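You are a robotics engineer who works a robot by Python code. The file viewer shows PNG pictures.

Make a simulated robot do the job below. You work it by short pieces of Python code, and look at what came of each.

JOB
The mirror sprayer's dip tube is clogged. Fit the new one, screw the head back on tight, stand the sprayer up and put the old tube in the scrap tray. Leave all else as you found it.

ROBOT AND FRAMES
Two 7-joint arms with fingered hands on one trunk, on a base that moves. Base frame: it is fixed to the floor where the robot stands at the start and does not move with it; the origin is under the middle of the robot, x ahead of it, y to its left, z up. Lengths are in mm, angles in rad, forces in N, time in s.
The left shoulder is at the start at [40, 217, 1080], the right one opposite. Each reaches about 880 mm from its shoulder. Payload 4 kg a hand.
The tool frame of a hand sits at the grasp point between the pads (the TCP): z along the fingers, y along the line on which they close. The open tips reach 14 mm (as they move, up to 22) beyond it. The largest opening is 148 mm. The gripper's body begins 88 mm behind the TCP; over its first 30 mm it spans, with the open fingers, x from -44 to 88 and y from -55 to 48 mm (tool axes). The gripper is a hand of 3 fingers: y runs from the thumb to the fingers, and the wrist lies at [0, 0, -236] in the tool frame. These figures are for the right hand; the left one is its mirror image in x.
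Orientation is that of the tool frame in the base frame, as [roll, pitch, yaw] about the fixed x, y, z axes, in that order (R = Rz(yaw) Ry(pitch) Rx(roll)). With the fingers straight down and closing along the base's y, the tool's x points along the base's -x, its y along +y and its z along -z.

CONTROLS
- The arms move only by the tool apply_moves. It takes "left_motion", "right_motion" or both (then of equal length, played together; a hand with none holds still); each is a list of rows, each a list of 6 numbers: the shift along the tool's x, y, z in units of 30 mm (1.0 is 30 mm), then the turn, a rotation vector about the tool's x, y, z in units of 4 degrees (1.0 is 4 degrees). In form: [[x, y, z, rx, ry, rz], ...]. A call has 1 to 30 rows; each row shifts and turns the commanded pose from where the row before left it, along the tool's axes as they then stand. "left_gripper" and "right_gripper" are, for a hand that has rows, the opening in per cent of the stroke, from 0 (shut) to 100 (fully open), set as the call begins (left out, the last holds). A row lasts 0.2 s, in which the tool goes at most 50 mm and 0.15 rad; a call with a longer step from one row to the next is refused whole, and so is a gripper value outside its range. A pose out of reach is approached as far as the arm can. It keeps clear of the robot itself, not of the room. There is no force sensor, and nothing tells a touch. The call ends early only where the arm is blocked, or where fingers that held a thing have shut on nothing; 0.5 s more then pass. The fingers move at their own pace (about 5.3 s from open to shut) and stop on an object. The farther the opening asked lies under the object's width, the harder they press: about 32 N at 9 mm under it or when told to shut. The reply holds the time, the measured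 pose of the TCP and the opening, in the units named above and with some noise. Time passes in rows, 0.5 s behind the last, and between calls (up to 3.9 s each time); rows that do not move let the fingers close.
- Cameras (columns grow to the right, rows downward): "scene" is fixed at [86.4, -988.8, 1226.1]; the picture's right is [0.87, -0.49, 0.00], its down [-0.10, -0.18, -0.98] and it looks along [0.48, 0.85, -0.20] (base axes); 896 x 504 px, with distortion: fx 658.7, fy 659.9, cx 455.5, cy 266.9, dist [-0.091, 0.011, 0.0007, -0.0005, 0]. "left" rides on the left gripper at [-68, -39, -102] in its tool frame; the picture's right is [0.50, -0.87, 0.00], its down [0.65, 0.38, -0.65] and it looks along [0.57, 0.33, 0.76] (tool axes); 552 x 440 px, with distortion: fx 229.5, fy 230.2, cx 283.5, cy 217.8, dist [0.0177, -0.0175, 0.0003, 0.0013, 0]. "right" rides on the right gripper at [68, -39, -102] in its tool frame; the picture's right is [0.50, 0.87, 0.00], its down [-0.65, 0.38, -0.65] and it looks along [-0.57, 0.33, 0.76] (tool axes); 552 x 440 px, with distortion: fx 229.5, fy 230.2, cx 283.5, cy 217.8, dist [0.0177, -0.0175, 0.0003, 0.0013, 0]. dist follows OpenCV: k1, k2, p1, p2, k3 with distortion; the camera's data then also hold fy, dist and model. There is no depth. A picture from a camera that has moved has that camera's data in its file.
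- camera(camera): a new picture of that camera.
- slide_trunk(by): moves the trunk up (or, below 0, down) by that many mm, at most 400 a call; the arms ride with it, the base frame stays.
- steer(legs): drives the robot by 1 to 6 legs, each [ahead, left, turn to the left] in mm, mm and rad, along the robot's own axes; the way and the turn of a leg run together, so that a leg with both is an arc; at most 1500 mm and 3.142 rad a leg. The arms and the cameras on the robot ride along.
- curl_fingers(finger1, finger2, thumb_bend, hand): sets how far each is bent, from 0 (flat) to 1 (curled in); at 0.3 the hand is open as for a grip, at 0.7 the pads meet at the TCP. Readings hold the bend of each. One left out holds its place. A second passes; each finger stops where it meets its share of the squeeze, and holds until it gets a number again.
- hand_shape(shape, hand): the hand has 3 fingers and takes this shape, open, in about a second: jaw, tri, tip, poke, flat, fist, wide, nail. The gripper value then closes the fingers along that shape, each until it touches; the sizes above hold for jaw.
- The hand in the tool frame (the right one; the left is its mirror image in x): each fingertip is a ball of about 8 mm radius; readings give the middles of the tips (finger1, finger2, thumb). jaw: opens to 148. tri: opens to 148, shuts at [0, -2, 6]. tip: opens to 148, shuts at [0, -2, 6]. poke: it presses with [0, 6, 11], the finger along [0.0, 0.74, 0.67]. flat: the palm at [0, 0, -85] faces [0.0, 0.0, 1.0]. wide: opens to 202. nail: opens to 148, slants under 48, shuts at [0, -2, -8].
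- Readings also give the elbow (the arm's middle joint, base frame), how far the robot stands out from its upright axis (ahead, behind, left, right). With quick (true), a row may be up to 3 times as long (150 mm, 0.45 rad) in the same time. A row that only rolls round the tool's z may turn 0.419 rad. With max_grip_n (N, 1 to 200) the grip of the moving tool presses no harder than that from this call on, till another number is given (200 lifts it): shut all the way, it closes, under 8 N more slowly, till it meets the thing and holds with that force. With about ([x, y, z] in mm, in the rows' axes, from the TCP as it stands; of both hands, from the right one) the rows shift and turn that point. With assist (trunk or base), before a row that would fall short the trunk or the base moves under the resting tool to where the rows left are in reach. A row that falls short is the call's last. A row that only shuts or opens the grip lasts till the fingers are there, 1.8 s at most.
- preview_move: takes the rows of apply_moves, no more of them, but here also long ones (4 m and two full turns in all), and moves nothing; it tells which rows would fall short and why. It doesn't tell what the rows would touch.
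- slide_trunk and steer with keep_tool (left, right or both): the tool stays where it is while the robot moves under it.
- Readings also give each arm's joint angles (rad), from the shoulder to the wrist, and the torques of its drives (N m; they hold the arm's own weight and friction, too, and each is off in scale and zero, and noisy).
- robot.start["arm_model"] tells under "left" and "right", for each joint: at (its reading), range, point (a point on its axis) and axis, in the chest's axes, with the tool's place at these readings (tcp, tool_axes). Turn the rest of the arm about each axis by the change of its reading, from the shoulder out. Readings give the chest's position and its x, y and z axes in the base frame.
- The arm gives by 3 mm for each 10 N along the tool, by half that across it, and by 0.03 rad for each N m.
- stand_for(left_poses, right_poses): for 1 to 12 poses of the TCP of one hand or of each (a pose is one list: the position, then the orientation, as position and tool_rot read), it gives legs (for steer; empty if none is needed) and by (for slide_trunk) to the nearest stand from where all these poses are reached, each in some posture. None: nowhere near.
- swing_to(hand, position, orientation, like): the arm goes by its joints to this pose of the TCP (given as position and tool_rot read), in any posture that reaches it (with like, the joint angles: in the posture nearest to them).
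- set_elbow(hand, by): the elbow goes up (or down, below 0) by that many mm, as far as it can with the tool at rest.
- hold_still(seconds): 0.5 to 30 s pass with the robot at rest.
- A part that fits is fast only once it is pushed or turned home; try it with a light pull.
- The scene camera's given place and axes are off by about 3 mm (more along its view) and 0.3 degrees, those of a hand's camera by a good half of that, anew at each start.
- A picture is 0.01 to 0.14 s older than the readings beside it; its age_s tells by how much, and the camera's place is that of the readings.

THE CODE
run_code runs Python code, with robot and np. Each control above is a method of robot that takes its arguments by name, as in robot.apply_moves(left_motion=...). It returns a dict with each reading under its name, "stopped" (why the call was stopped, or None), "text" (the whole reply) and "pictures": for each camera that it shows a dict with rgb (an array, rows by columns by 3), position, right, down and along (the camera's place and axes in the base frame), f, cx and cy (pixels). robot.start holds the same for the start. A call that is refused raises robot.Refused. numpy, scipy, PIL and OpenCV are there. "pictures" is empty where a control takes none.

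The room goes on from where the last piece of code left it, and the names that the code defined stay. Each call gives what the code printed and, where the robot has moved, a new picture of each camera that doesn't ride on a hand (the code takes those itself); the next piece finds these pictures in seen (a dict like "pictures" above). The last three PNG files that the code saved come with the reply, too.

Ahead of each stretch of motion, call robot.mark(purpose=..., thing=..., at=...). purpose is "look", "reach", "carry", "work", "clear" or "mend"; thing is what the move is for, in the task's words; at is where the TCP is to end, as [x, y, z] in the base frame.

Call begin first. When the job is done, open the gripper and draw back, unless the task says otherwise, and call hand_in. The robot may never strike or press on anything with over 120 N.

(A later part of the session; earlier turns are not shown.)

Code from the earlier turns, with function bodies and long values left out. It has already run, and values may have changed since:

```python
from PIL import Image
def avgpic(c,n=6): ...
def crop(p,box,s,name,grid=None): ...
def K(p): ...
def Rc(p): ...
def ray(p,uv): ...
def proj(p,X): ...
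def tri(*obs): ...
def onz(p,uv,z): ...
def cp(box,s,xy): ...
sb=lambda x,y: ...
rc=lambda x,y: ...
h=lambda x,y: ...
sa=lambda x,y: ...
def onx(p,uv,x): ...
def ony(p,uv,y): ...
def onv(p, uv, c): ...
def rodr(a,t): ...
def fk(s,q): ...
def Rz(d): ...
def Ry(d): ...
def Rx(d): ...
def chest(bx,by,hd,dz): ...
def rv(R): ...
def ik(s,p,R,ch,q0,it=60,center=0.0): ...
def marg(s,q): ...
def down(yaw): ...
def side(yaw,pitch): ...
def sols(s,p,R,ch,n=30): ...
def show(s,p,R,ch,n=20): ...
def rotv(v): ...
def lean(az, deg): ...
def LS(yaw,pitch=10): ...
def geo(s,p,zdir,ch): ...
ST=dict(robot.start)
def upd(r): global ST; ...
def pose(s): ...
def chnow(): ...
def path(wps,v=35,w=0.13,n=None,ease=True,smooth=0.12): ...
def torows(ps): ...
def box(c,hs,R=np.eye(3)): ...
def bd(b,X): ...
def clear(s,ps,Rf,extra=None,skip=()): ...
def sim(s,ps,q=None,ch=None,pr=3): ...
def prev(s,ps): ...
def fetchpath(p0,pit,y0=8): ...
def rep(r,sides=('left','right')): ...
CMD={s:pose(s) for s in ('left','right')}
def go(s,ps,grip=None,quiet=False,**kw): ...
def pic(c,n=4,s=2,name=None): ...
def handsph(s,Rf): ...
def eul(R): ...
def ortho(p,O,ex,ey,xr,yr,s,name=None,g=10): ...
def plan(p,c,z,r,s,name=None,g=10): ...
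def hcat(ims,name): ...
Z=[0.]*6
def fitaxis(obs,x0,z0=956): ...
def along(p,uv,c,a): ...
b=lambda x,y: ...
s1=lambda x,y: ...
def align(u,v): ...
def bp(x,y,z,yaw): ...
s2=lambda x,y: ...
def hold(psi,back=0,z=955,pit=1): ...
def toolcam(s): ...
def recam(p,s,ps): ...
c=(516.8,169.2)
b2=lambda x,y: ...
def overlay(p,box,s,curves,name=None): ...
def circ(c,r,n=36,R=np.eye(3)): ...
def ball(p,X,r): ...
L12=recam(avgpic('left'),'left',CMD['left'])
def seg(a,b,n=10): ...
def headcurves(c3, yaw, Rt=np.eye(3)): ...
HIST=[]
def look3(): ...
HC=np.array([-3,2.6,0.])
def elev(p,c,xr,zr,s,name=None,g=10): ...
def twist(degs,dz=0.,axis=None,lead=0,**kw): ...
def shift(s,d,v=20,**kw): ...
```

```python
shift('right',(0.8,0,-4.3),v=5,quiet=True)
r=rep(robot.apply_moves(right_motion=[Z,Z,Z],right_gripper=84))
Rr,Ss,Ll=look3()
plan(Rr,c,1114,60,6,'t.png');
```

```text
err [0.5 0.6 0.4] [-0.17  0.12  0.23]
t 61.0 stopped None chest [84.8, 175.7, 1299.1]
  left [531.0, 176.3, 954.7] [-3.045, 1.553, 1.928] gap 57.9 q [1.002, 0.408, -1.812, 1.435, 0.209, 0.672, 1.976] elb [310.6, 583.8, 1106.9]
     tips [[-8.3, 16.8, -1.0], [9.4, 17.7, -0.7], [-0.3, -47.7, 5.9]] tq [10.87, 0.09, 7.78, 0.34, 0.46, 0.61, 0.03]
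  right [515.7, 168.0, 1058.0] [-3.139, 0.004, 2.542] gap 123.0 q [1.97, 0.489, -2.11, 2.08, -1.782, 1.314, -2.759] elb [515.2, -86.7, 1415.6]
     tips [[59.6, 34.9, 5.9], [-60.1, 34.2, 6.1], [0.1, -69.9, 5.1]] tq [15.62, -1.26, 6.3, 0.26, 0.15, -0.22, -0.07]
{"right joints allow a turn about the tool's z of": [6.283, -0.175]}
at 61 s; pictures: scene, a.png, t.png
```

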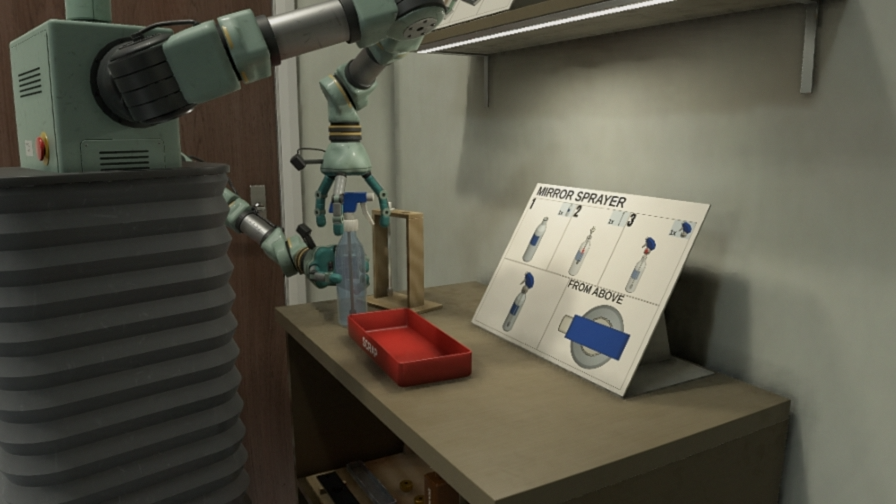

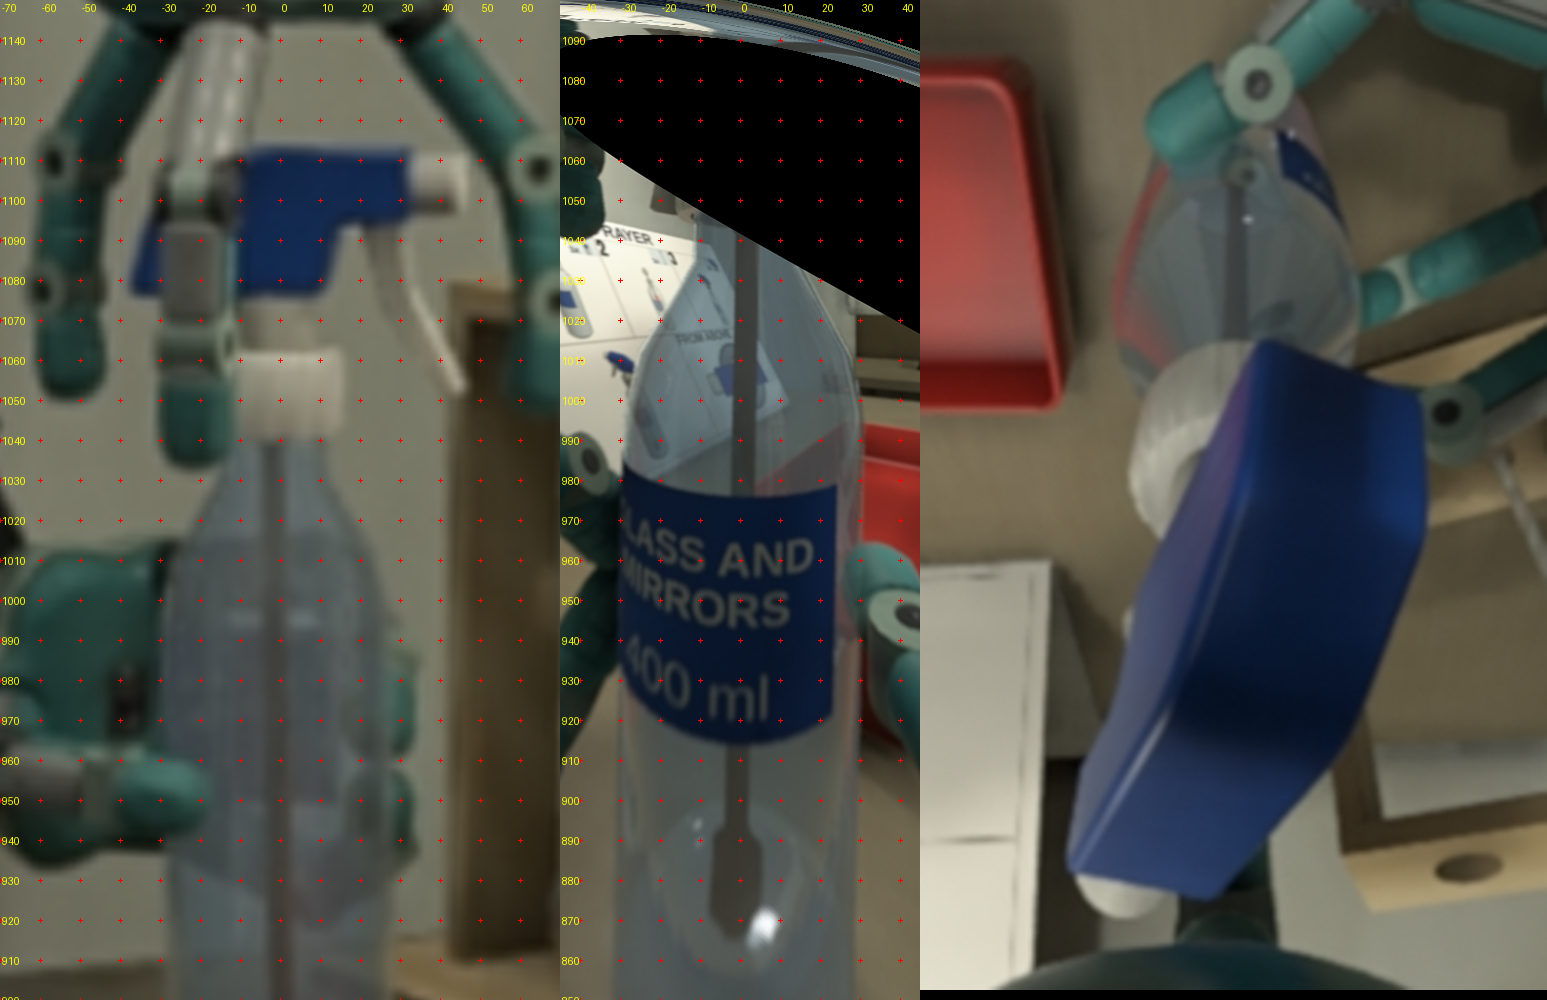

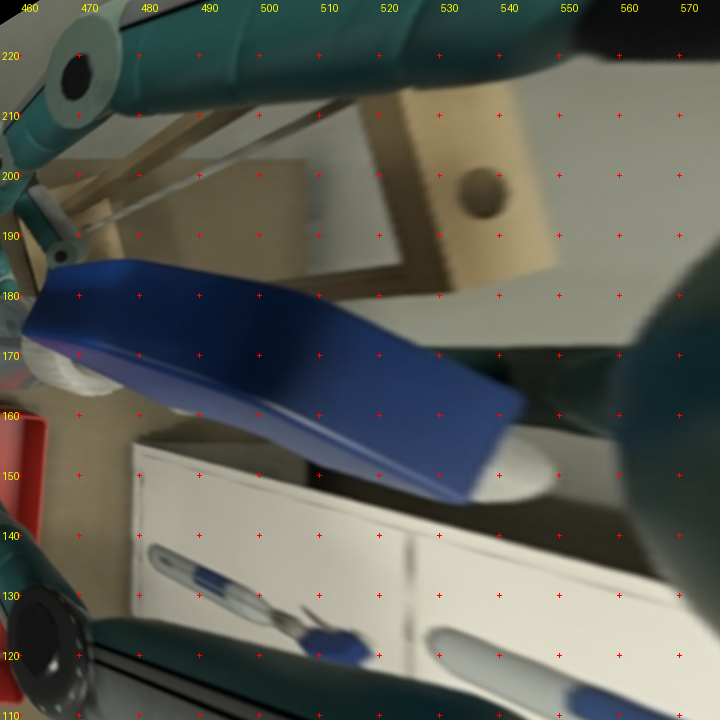

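```python
HC=np.zeros(3)
twist([-3,-8,-17]+[-23.5]*10+[-18,-9.7],0.8,axis=(515.3,168))
Rr,Ss,Ll=look3()
cc=CMD['right'][0][:2]
overlay(Rr,(170,70,380,360),4,headcurves(np.r_[cc,1044.5],-27)+[circ((*cc,997),28.5),circ((*cc,863),27)],'t.png');
```

```text
t 64.4 stopped None chest [84.9, 175.6, 1299.1]
  left [531.0, 176.3, 954.7] [-3.052, 1.552, 1.92] gap 57.9 q [1.002, 0.408, -1.812, 1.435, 0.209, 0.672, 1.976] elb [310.6, 583.8, 1106.9]
     tips [[-8.3, 16.8, -1.0], [9.4, 17.7, -0.7], [-0.3, -47.7, 5.9]] tq [10.73, -0.02, 7.5, 0.53, 0.57, 0.7, 0.0]
  right [516.4, 166.2, 1059.0] [3.137, 0.001, -2.534] gap 123.0 q [1.592, 0.592, -1.604, 2.077, -2.164, 1.868, 2.117] elb [530.2, -112.6, 1302.6]
     tips [[59.6, 34.9, 5.9], [-60.3, 35.5, 5.7], [0.1, -69.9, 5.1]] tq [15.39, -0.39, 7.1, 1.05, 0.04, -0.14, -0.05]
{"right joints allow a turn about the tool's z of": [1.396, -5.236]}
err [ 1.1 -1.8  0.8] [ 0.25  0.1  -0.19] left err [-0.3  1.2 -0.3]
at 64 s; pictures: scene, a.png, t.png
```

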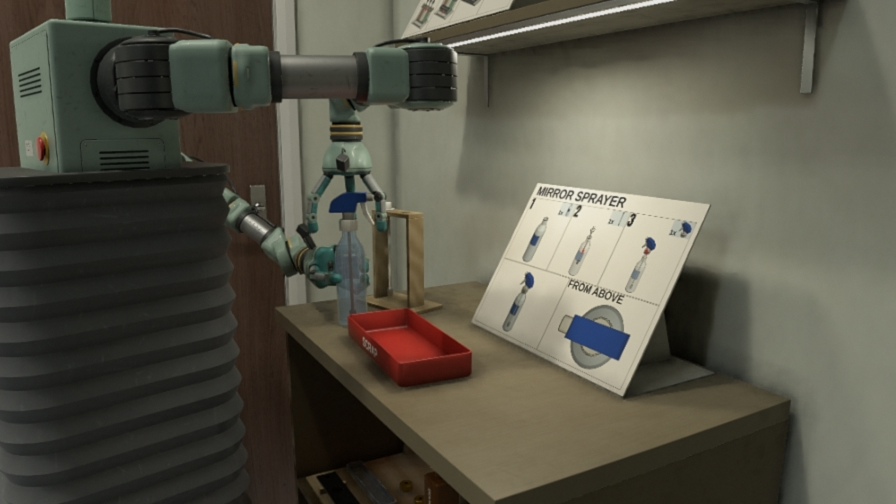

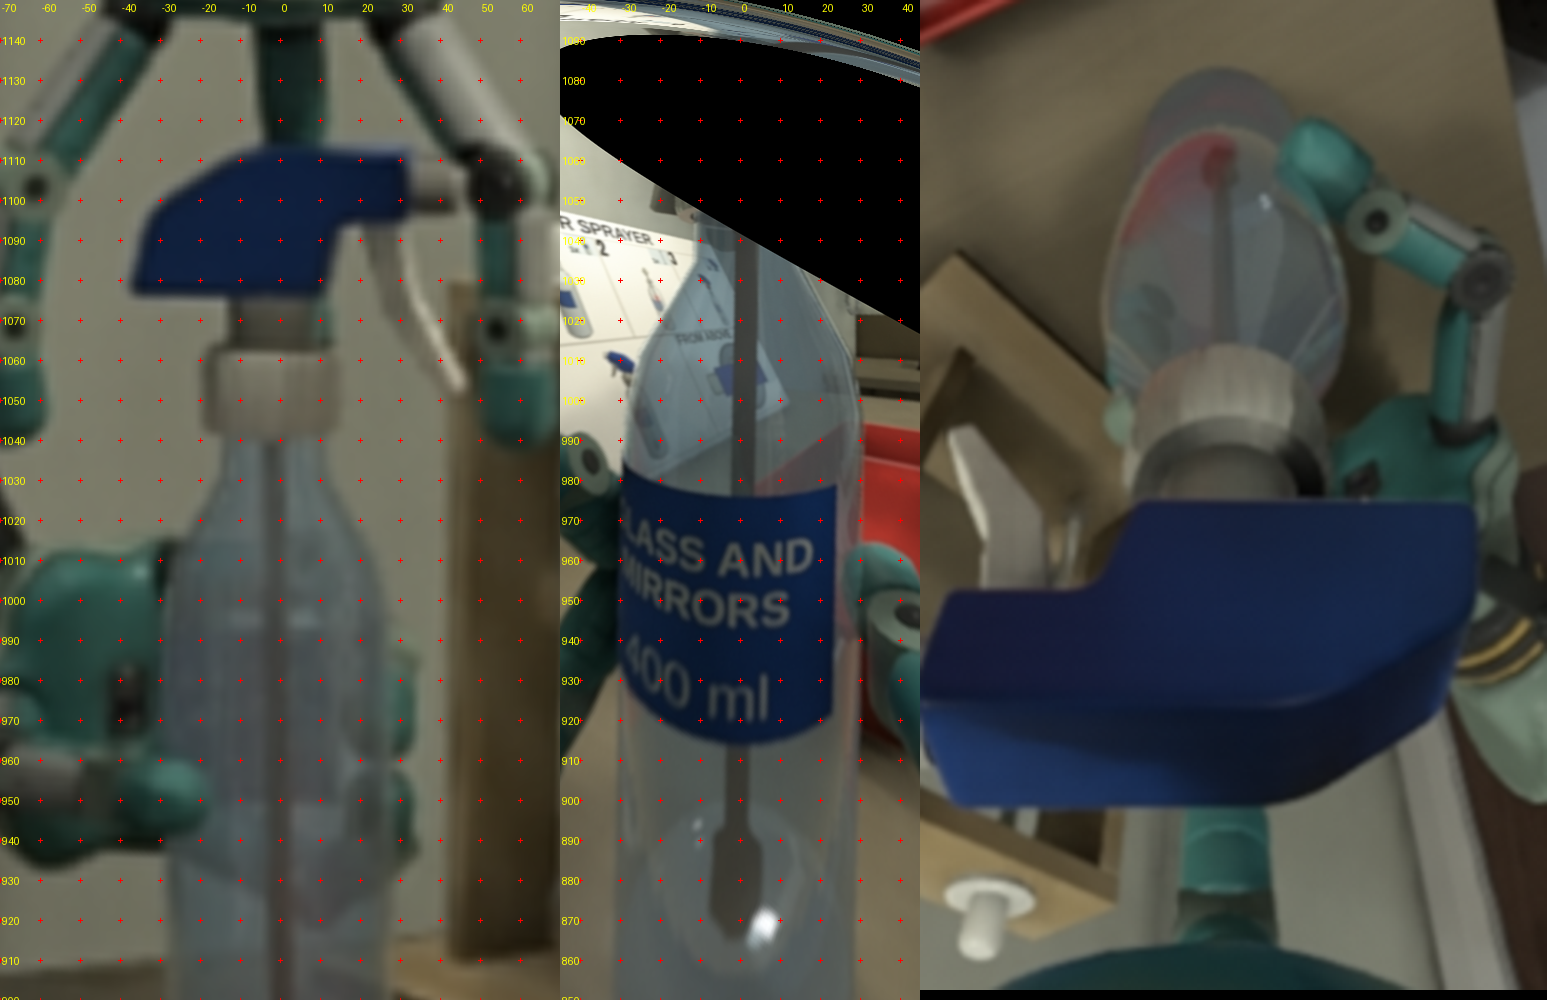

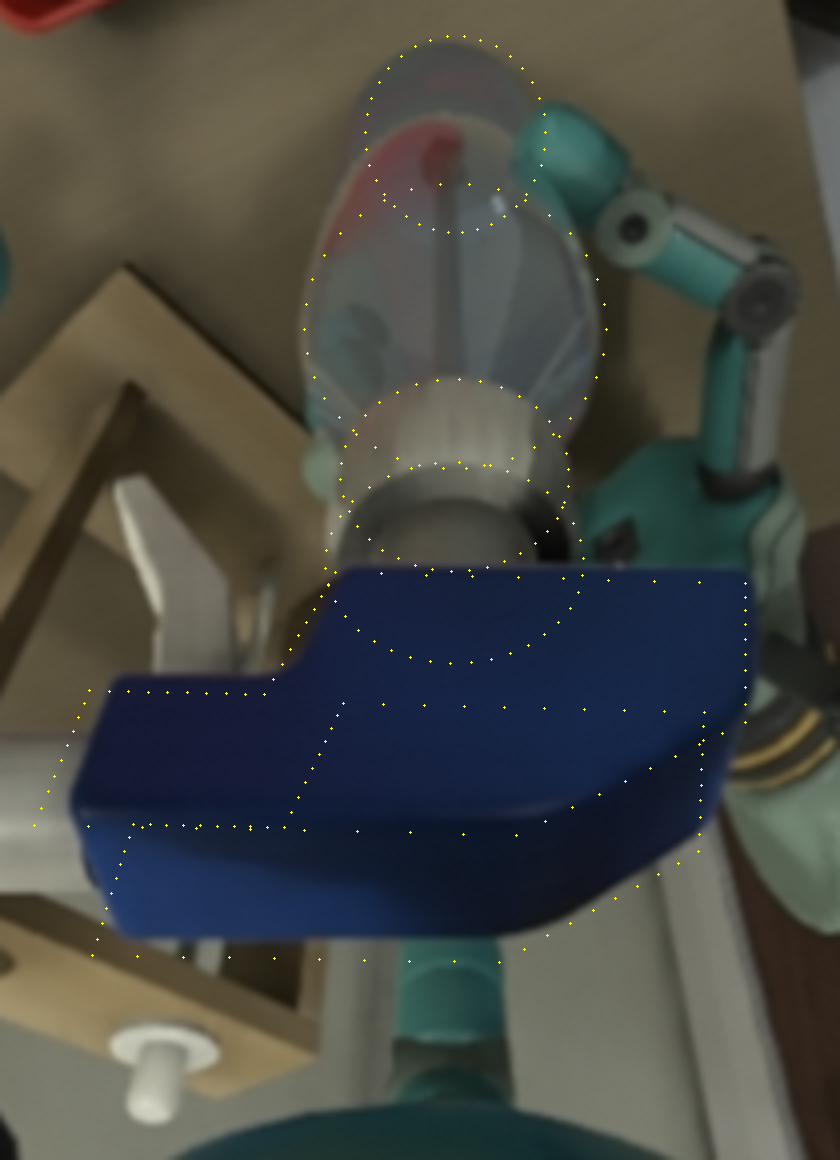

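```python
def circum(T):
    T=np.array(T)[:,:2];A=2*(T[1:]-T[0]);b_=(T[1:]**2).sum(1)-(T[0]**2).sum();x=np.linalg.solve(A,b_);return x,np.linalg.norm(T[0]-x)
r=rep(robot.apply_moves(right_motion=[Z,Z,Z],right_gripper=10),('right',))
x,rad=circum(r['right_fingertips']);print(x,rad)
look3();Image.open('a.png').save('b.png')
if rad<25 and np.linalg.norm(x)<3:
    HC=np.r_[x*.7,0]
    twist([6,14]+[22]*8+[20,14],2.6+2.0)
    look3()
    hcat([elev(p,c,(-30,15),(1020,1065),10,g=5) for p in (L12,HIST[-2][2],HIST[-1][2])],'t.png')
```

```text
t 67.0 stopped None chest [84.9, 175.6, 1299.1]
  right [516.4, 166.5, 1058.7] [3.135, -0.001, -2.527] gap 29.9 q [1.592, 0.592, -1.604, 2.077, -2.162, 1.864, 2.112] elb [530.2, -112.6, 1302.6]
     tips [[18.7, 8.8, 6.3], [-20.1, 10.3, 6.9], [-0.3, -22.5, 5.9]] tq [15.91, 0.28, 7.13, 1.19, 0.14, -0.01, -0.03]
{"right joints allow a turn about the tool's z of": [1.396, -5.236]}
[-1.092 -0.602] 21.91216696779679
t 70.0 stopped None chest [84.8, 175.6, 1299.7]
  left [533.0, 175.4, 955.7] [-2.908, 1.553, 2.066] gap 58.2 q [1.0, 0.41, -1.81, 1.438, 0.213, 0.668, 1.977] elb [310.6, 583.0, 1105.9]
     tips [[-8.3, 16.8, -1.0], [8.1, 17.0, -1.5], [-0.3, -47.7, 5.9]] tq [10.03, 1.46, 5.34, -0.6, 0.22, 0.06, -0.11]
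  right [515.9, 168.5, 1061.5] [3.14, 0.0, 1.482] gap 29.3 q [1.92, 0.515, -2.03, 2.072, -1.833, 1.403, -1.728] elb [519.8, -96.2, 1402.2]
     tips [[16.6, 9.6, 5.5], [-18.9, 9.9, 6.3], [-0.3, -22.5, 5.9]] tq [16.15, -1.89, 7.61, 1.12, 0.7, 0.03, -0.12]
{"right joints allow a turn about the tool's z of": [5.411, -1.222]}
err [-0.8 -0.3 -1.3] [-0.01 -0.09 -0.09] left err [1.7 0.3 0.7]
at 70 s; pictures: scene, b.png, a.png, t.png
```

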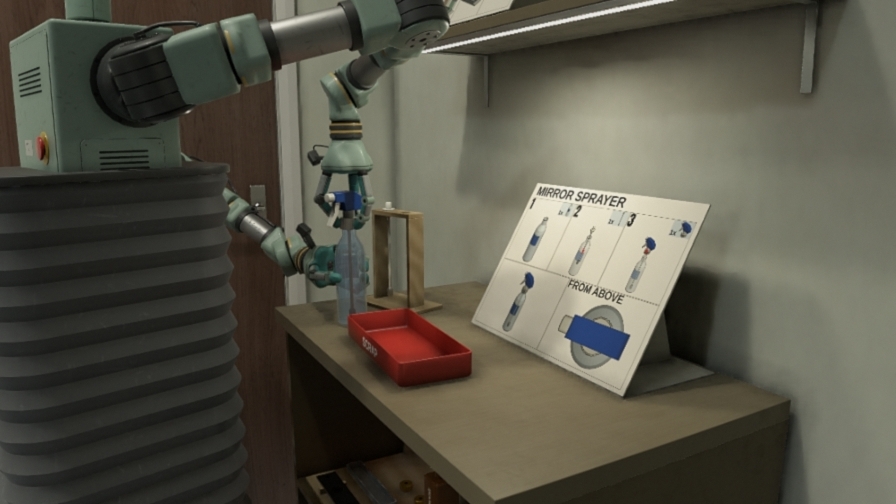

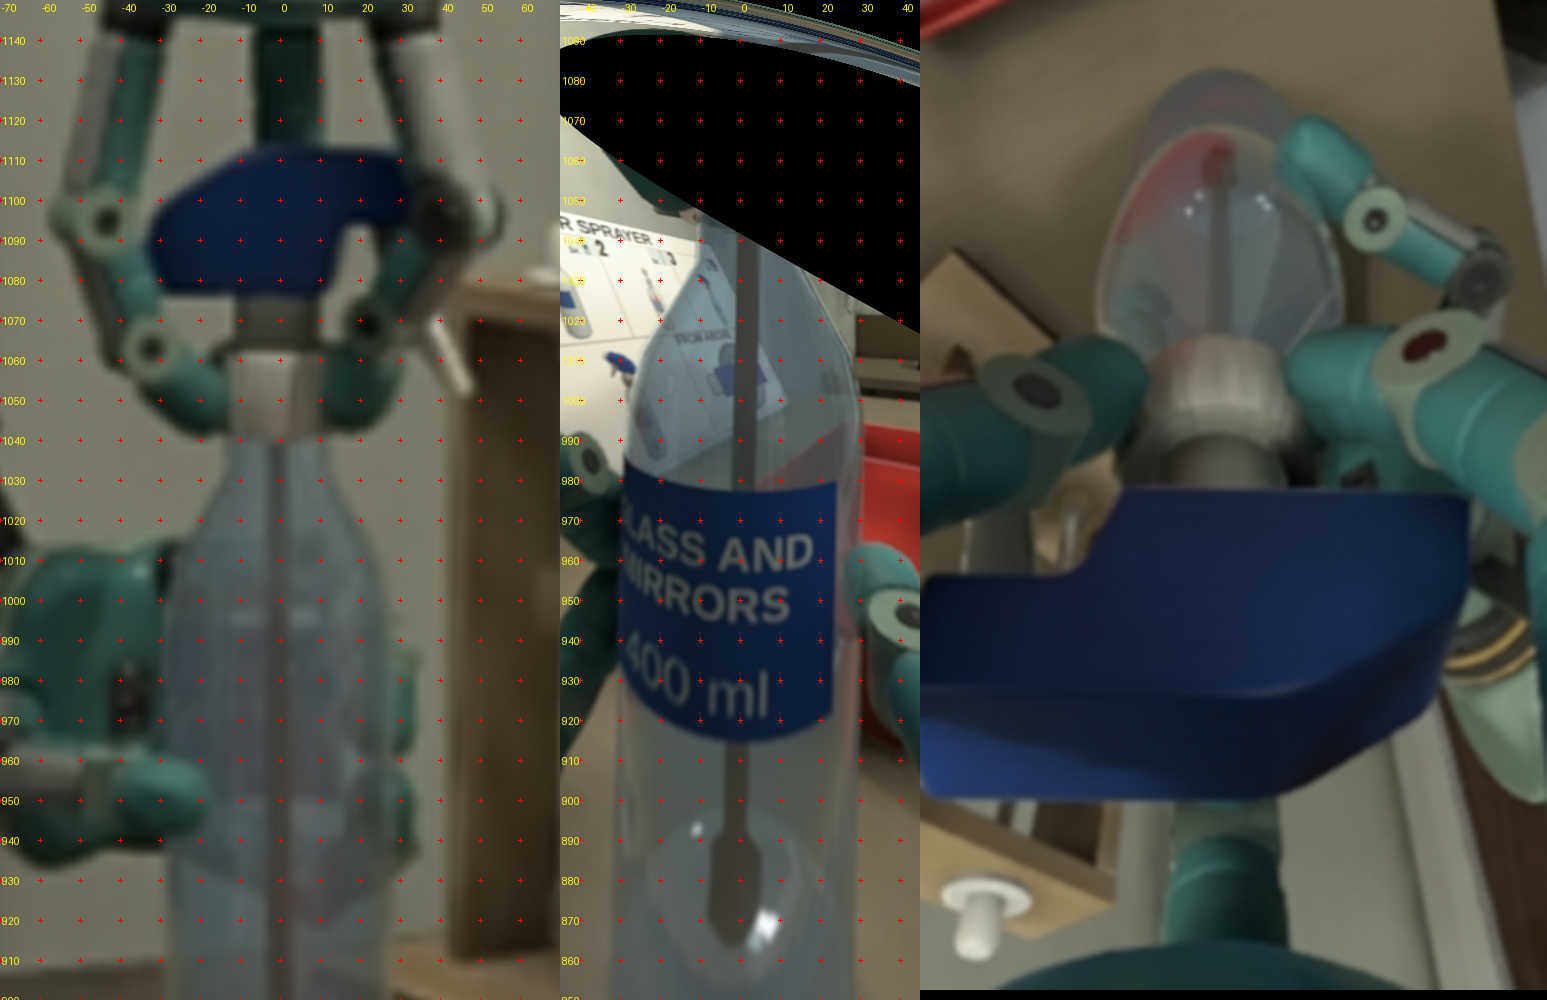

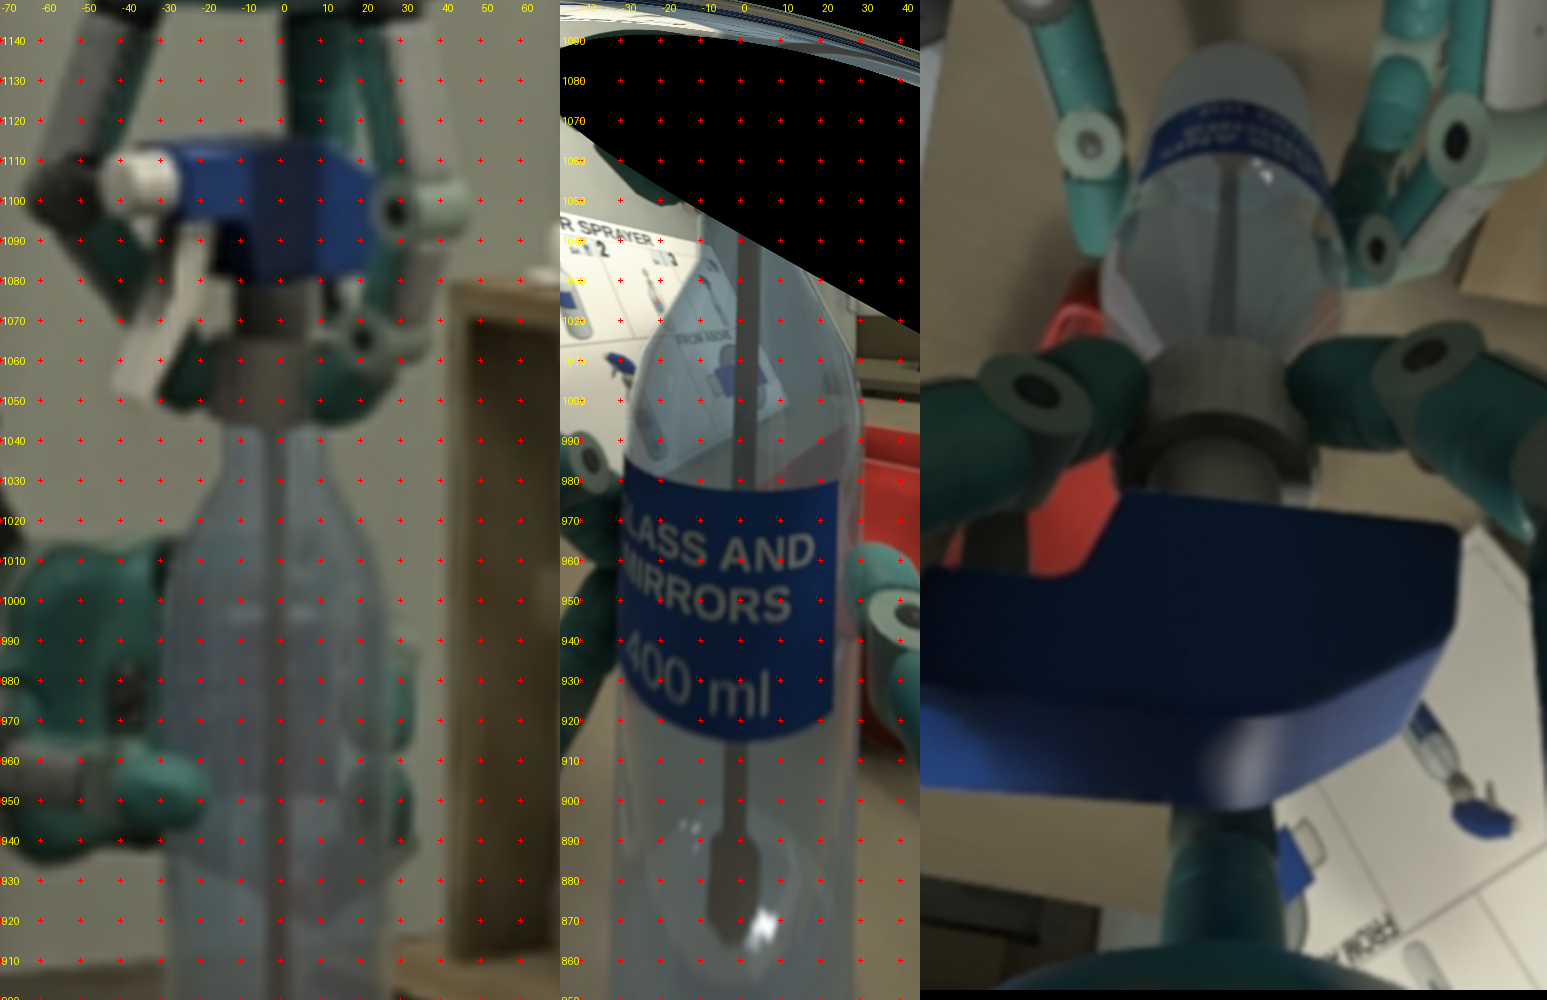

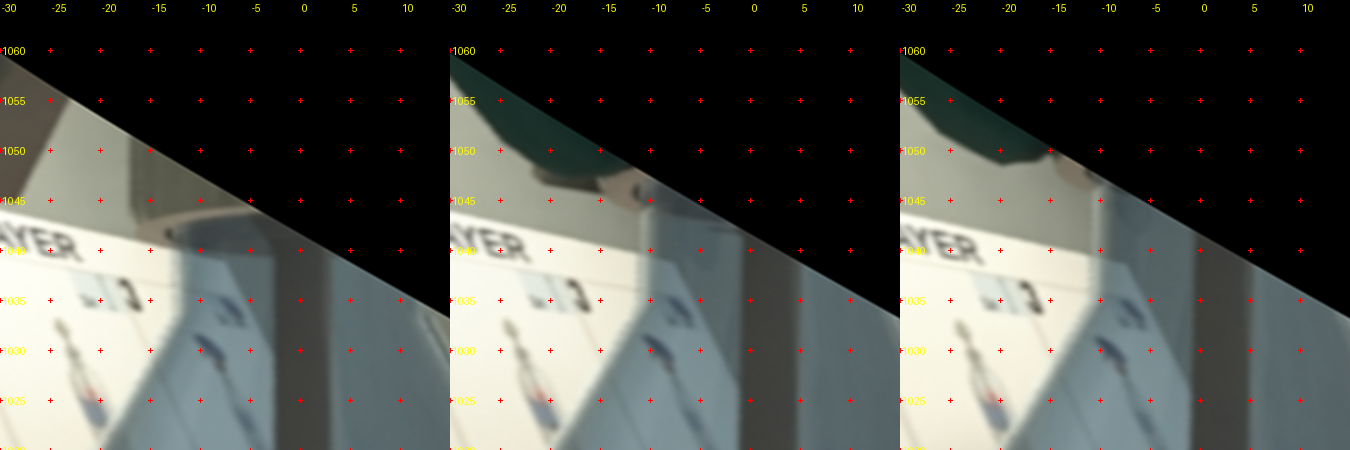

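```python
twist([8,20,22,14,3],0.65)
look3()
hcat([elev(p,c,(-30,15),(1020,1065),10,g=5) for p in (L12,HIST[-2][2],HIST[-1][2])],'t.png')
```

```text
t 71.3 stopped None chest [84.9, 175.7, 1299.6]
  left [533.3, 175.2, 955.6] [-2.844, 1.553, 2.133] gap 58.2 q [1.0, 0.408, -1.81, 1.436, 0.213, 0.668, 1.977] elb [310.6, 583.0, 1105.9]
     tips [[-8.3, 16.8, -1.0], [8.1, 17.0, -1.5], [0.3, -46.7, 6.0]] tq [9.65, 1.42, 5.7, -0.73, 0.1, 0.12, -0.13]
  right [515.2, 169.6, 1062.2] [3.134, 0.005, 2.654] gap 29.3 q [1.974, 0.492, -2.1, 2.082, -1.787, 1.318, -2.868] elb [516.5, -87.8, 1419.4]
     tips [[17.4, 10.6, 6.4], [-19.0, 10.9, 6.3], [-0.3, -22.5, 5.9]] tq [16.92, -0.77, 6.63, 0.65, 0.35, 0.09, -0.18]
{"right joints allow a turn about the tool's z of": [6.283, 0.0]}
err [-0.5  0.8 -1.3] [ 0.25 -0.46  0.06] left err [2.  0.1 0.6]
at 71 s; pictures: scene, a.png, t.png
```

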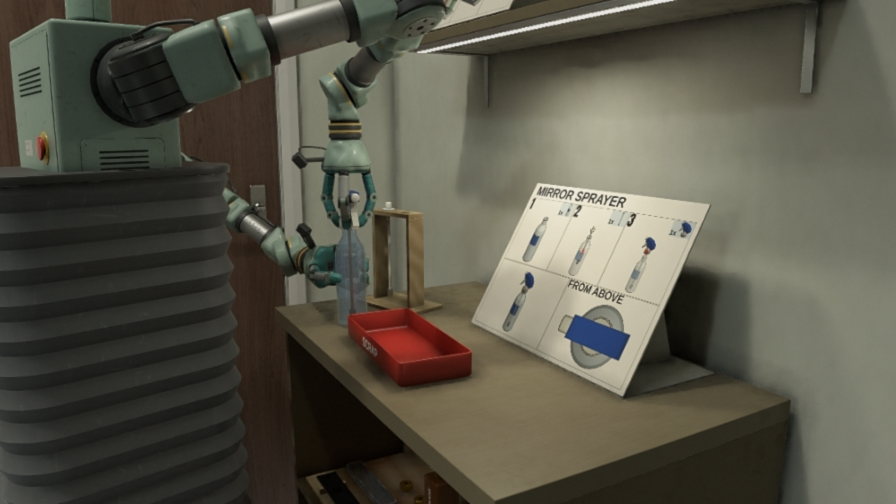

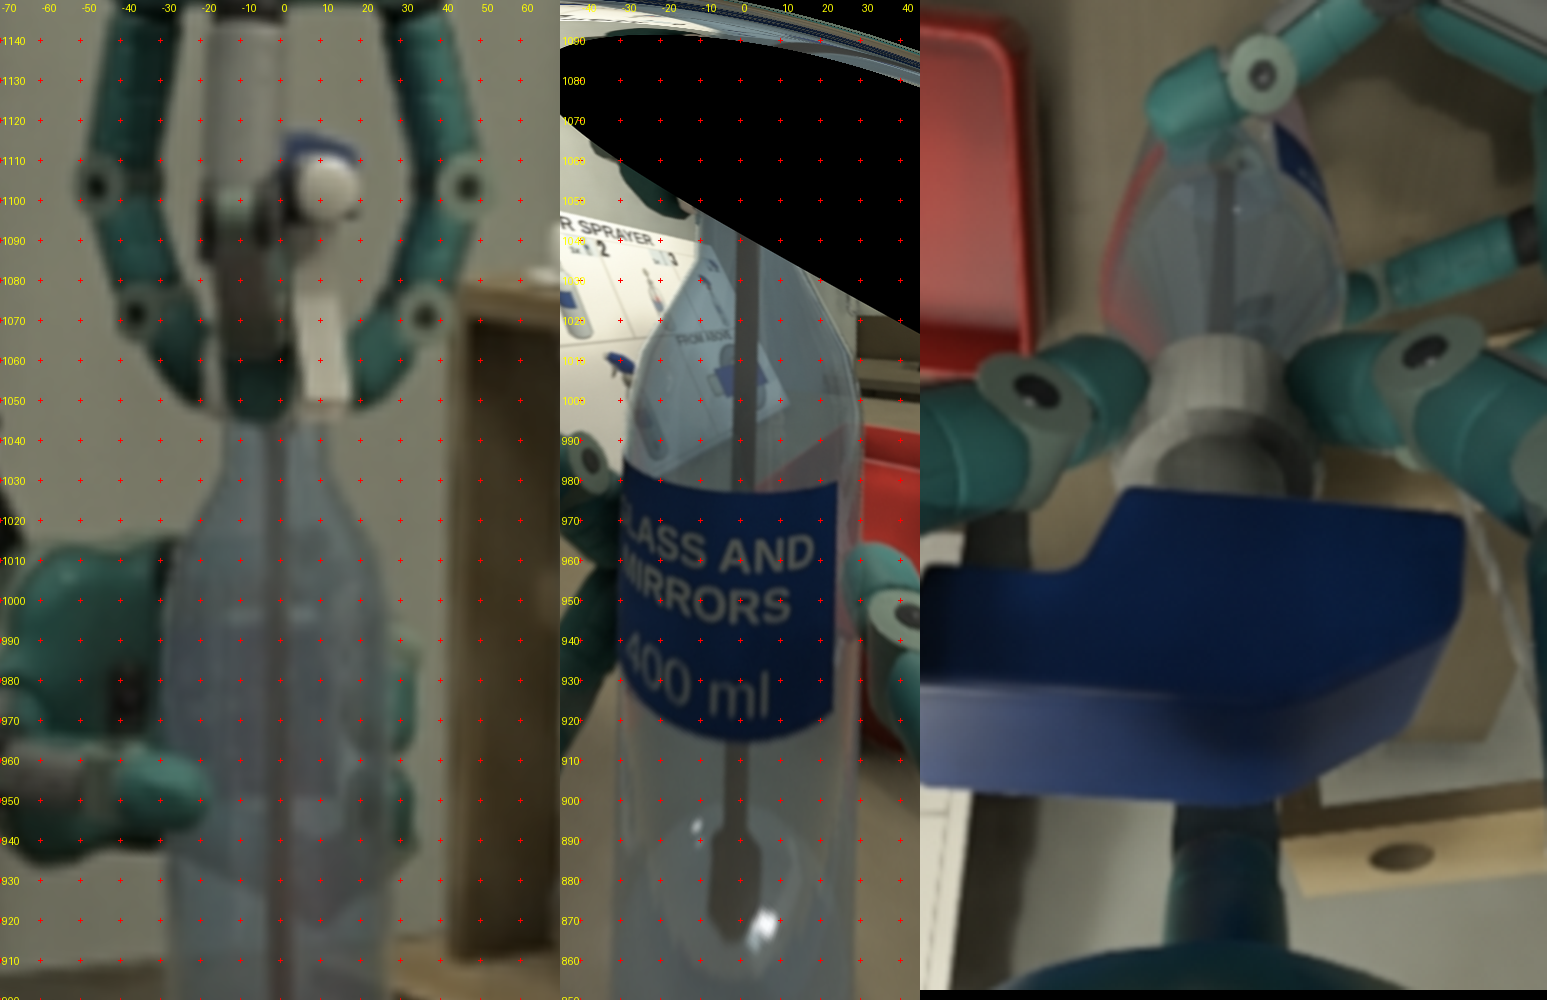

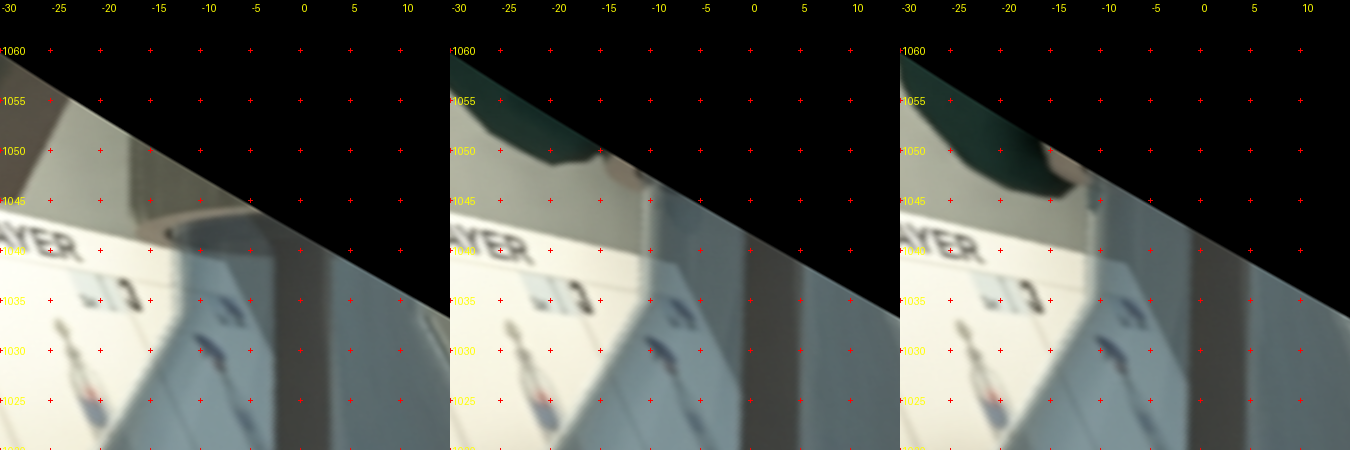

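```python
def rewind(deg,dz0=0.,axis=None):
    global HC
    p,R=CMD['right'];r=upd(robot.apply_moves(right_motion=[[0,0,-dz0/30,0,0,0]]+[Z]*9,right_gripper=82));CMD['right']=(p-R[:,2]*dz0,R)
    print('gap',r['right_finger_gap'],r['right_fingertips'],r['clock'])
    if min(np.hypot(*t[:2]) for t in r['right_fingertips'])<63:
        r=upd(robot.apply_moves(right_motion=[Z]));print('gap',r['right_finger_gap'],r['clock'])
    assert min(np.hypot(*t[:2]) for t in r['right_fingertips'])>=63
    HC=np.zeros(3);s=np.sign(deg);rest=abs(deg)-4-8-8;n=int(np.ceil(rest/23.8))
    twist([s*d for d in [4,8]+[rest/n]*n+[8]],0,axis=axis)
rewind(-310,-2.0,axis=(515.6,168.3))
Rr,Ss,Ll=look3();plan(Rr,c,1116,60,6,'t.png');
```

```text
gap 119.9 [[58.4, 34.5, 6.3], [-58.8, 33.7, 6.1], [-0.5, -67.8, 6.1]] 73.3
t 77.0 stopped None chest [86.1, 176.2, 1296.7]
  left [531.9, 176.5, 955.3] [-3.056, 1.551, 1.916] gap 58.2 q [1.004, 0.41, -1.812, 1.44, 0.211, 0.668, 1.977] elb [309.6, 584.3, 1105.0]
     tips [[-8.3, 16.8, -1.0], [9.0, 17.1, -1.1], [0.3, -46.7, 6.0]] tq [10.49, 0.18, 7.46, 0.7, 0.56, 0.64, -0.05]
  right [515.6, 167.7, 1060.4] [3.14, -0.004, -2.76] gap 119.9 q [1.583, 0.588, -1.581, 2.072, -2.175, 1.899, 2.327] elb [531.1, -114.6, 1301.8]
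     tips [[58.4, 34.5, 6.3], [-58.8, 33.7, 6.1], [-0.5, -67.8, 6.1]] tq [16.24, -0.86, 7.09, 1.05, 0.23, -0.14, -0.14]
{"right joints allow a turn about the tool's z of": [1.222, -5.411]}
err [ 0.  -0.6 -1.1] [-0.    0.25 -0.14] left err [0.6 1.4 0.3]
at 77 s; pictures: scene, a.png, t.png
```

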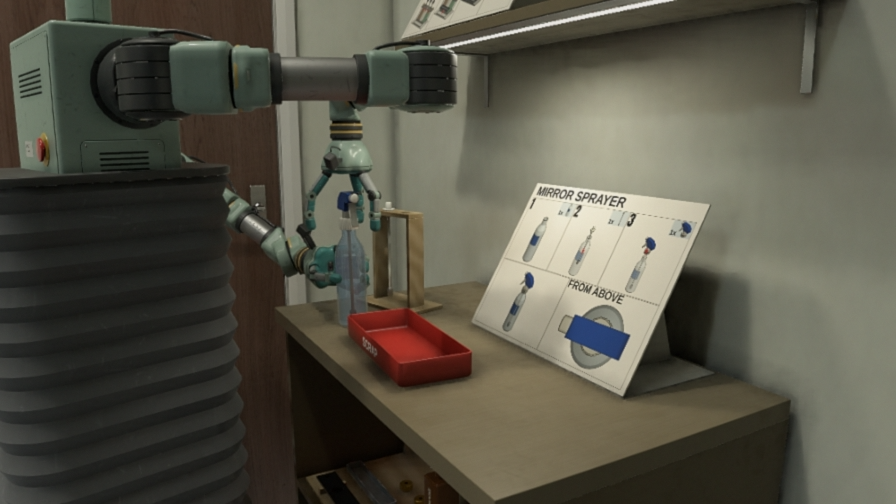

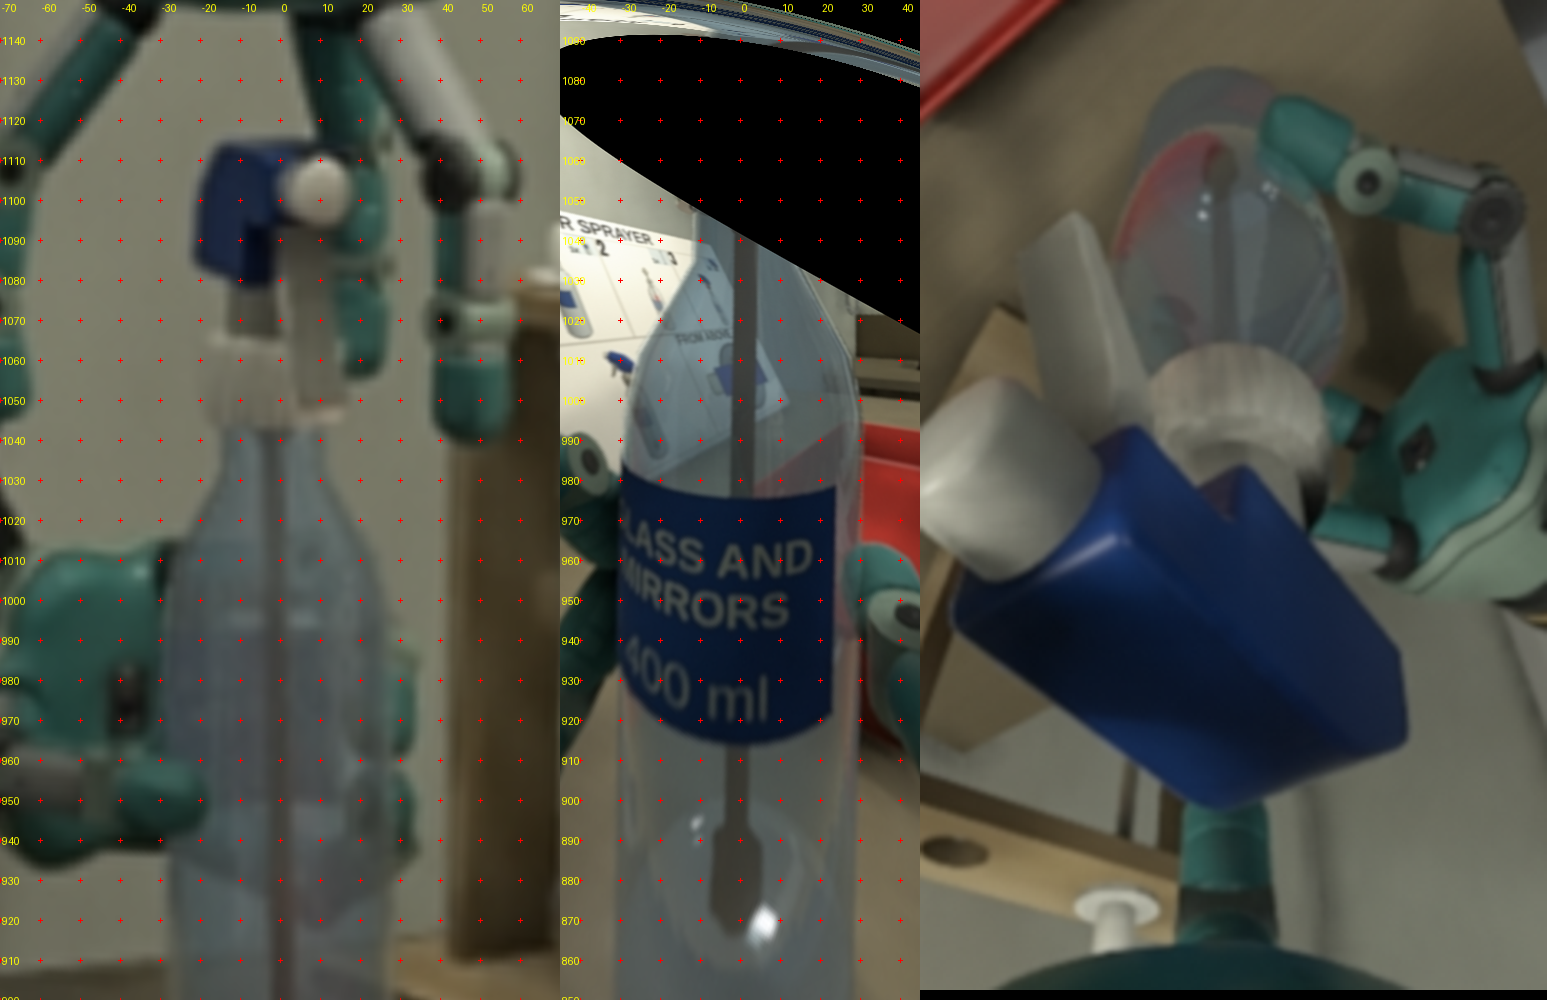

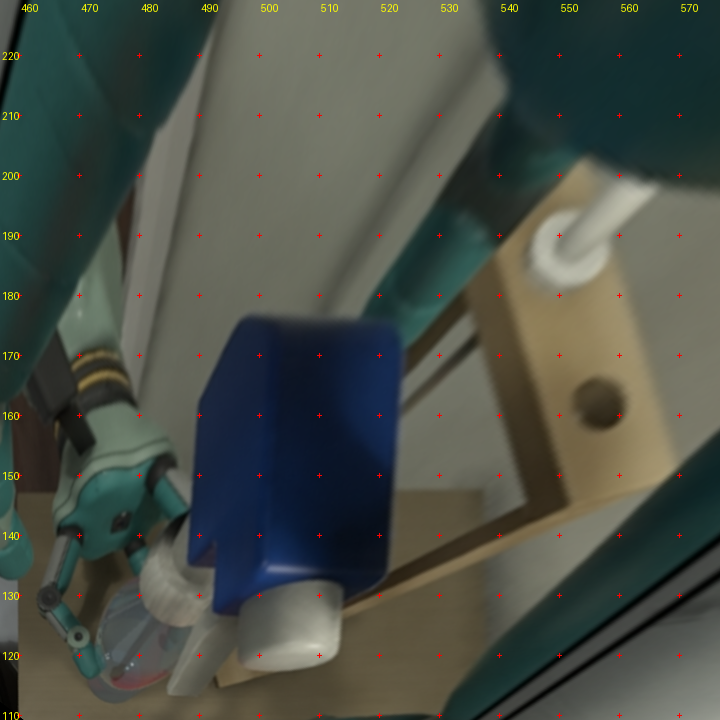

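```python
r=rep(robot.apply_moves(right_motion=[Z,Z,Z],right_gripper=10),('right',))
x,rad=circum(r['right_fingertips']);print(x,rad)
if rad<25 and np.linalg.norm(x)<3.5:
    HC=np.r_[x*.7,0]
    twist([6,14]+[22]*4+[12],1.2+2.2)
look3()
hcat([elev(p,c,(-30,15),(1020,1065),10,g=5) for p in (L12,HIST[-2][2],HIST[-1][2])],'t.png')
```

```text
t 79.6 stopped None chest [86.1, 176.2, 1296.7]
  right [515.4, 167.3, 1061.5] [-3.14, -0.002, -2.761] gap 29.1 q [1.583, 0.586, -1.581, 2.075, -2.178, 1.897, 2.332] elb [531.1, -114.6, 1301.8]
     tips [[18.9, 11.6, 6.3], [-19.3, 10.8, 5.9], [-0.5, -22.9, 5.5]] tq [16.31, -0.5, 6.54, 1.59, 0.09, 0.25, -0.11]
{"right joints allow a turn about the tool's z of": [1.222, -5.411]}
[ 0.045 -0.502] 22.40462189832602
t 81.6 stopped None chest [86.1, 176.3, 1296.7]
  left [531.8, 176.5, 955.0] [-3.08, 1.552, 1.897] gap 57.9 q [1.004, 0.41, -1.812, 1.44, 0.211, 0.667, 1.977] elb [310.8, 583.2, 1106.2]
     tips [[-8.3, 16.8, -1.0], [9.0, 17.1, -1.1], [0.3, -46.7, 6.0]] tq [11.14, -0.01, 7.5, 0.46, 0.53, 0.69, -0.03]
  right [515.1, 167.8, 1064.7] [3.139, 0.0, -0.661] gap 29.4 q [1.782, 0.565, -1.829, 2.079, -1.972, 1.627, 0.347] elb [525.7, -106.9, 1358.9]
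     tips [[18.9, 10.1, 6.3], [-18.6, 10.1, 6.3], [-0.5, -22.9, 5.5]] tq [15.97, -0.31, 6.87, 0.33, 0.23, -0.13, -0.13]
{"right joints allow a turn about the tool's z of": [3.316, -3.316]}
err [-0.4  0.1 -0.2] [-0.12  0.09  0.13] left err [ 0.5  1.4 -0. ]
at 82 s; pictures: scene, a.png, t.png
```

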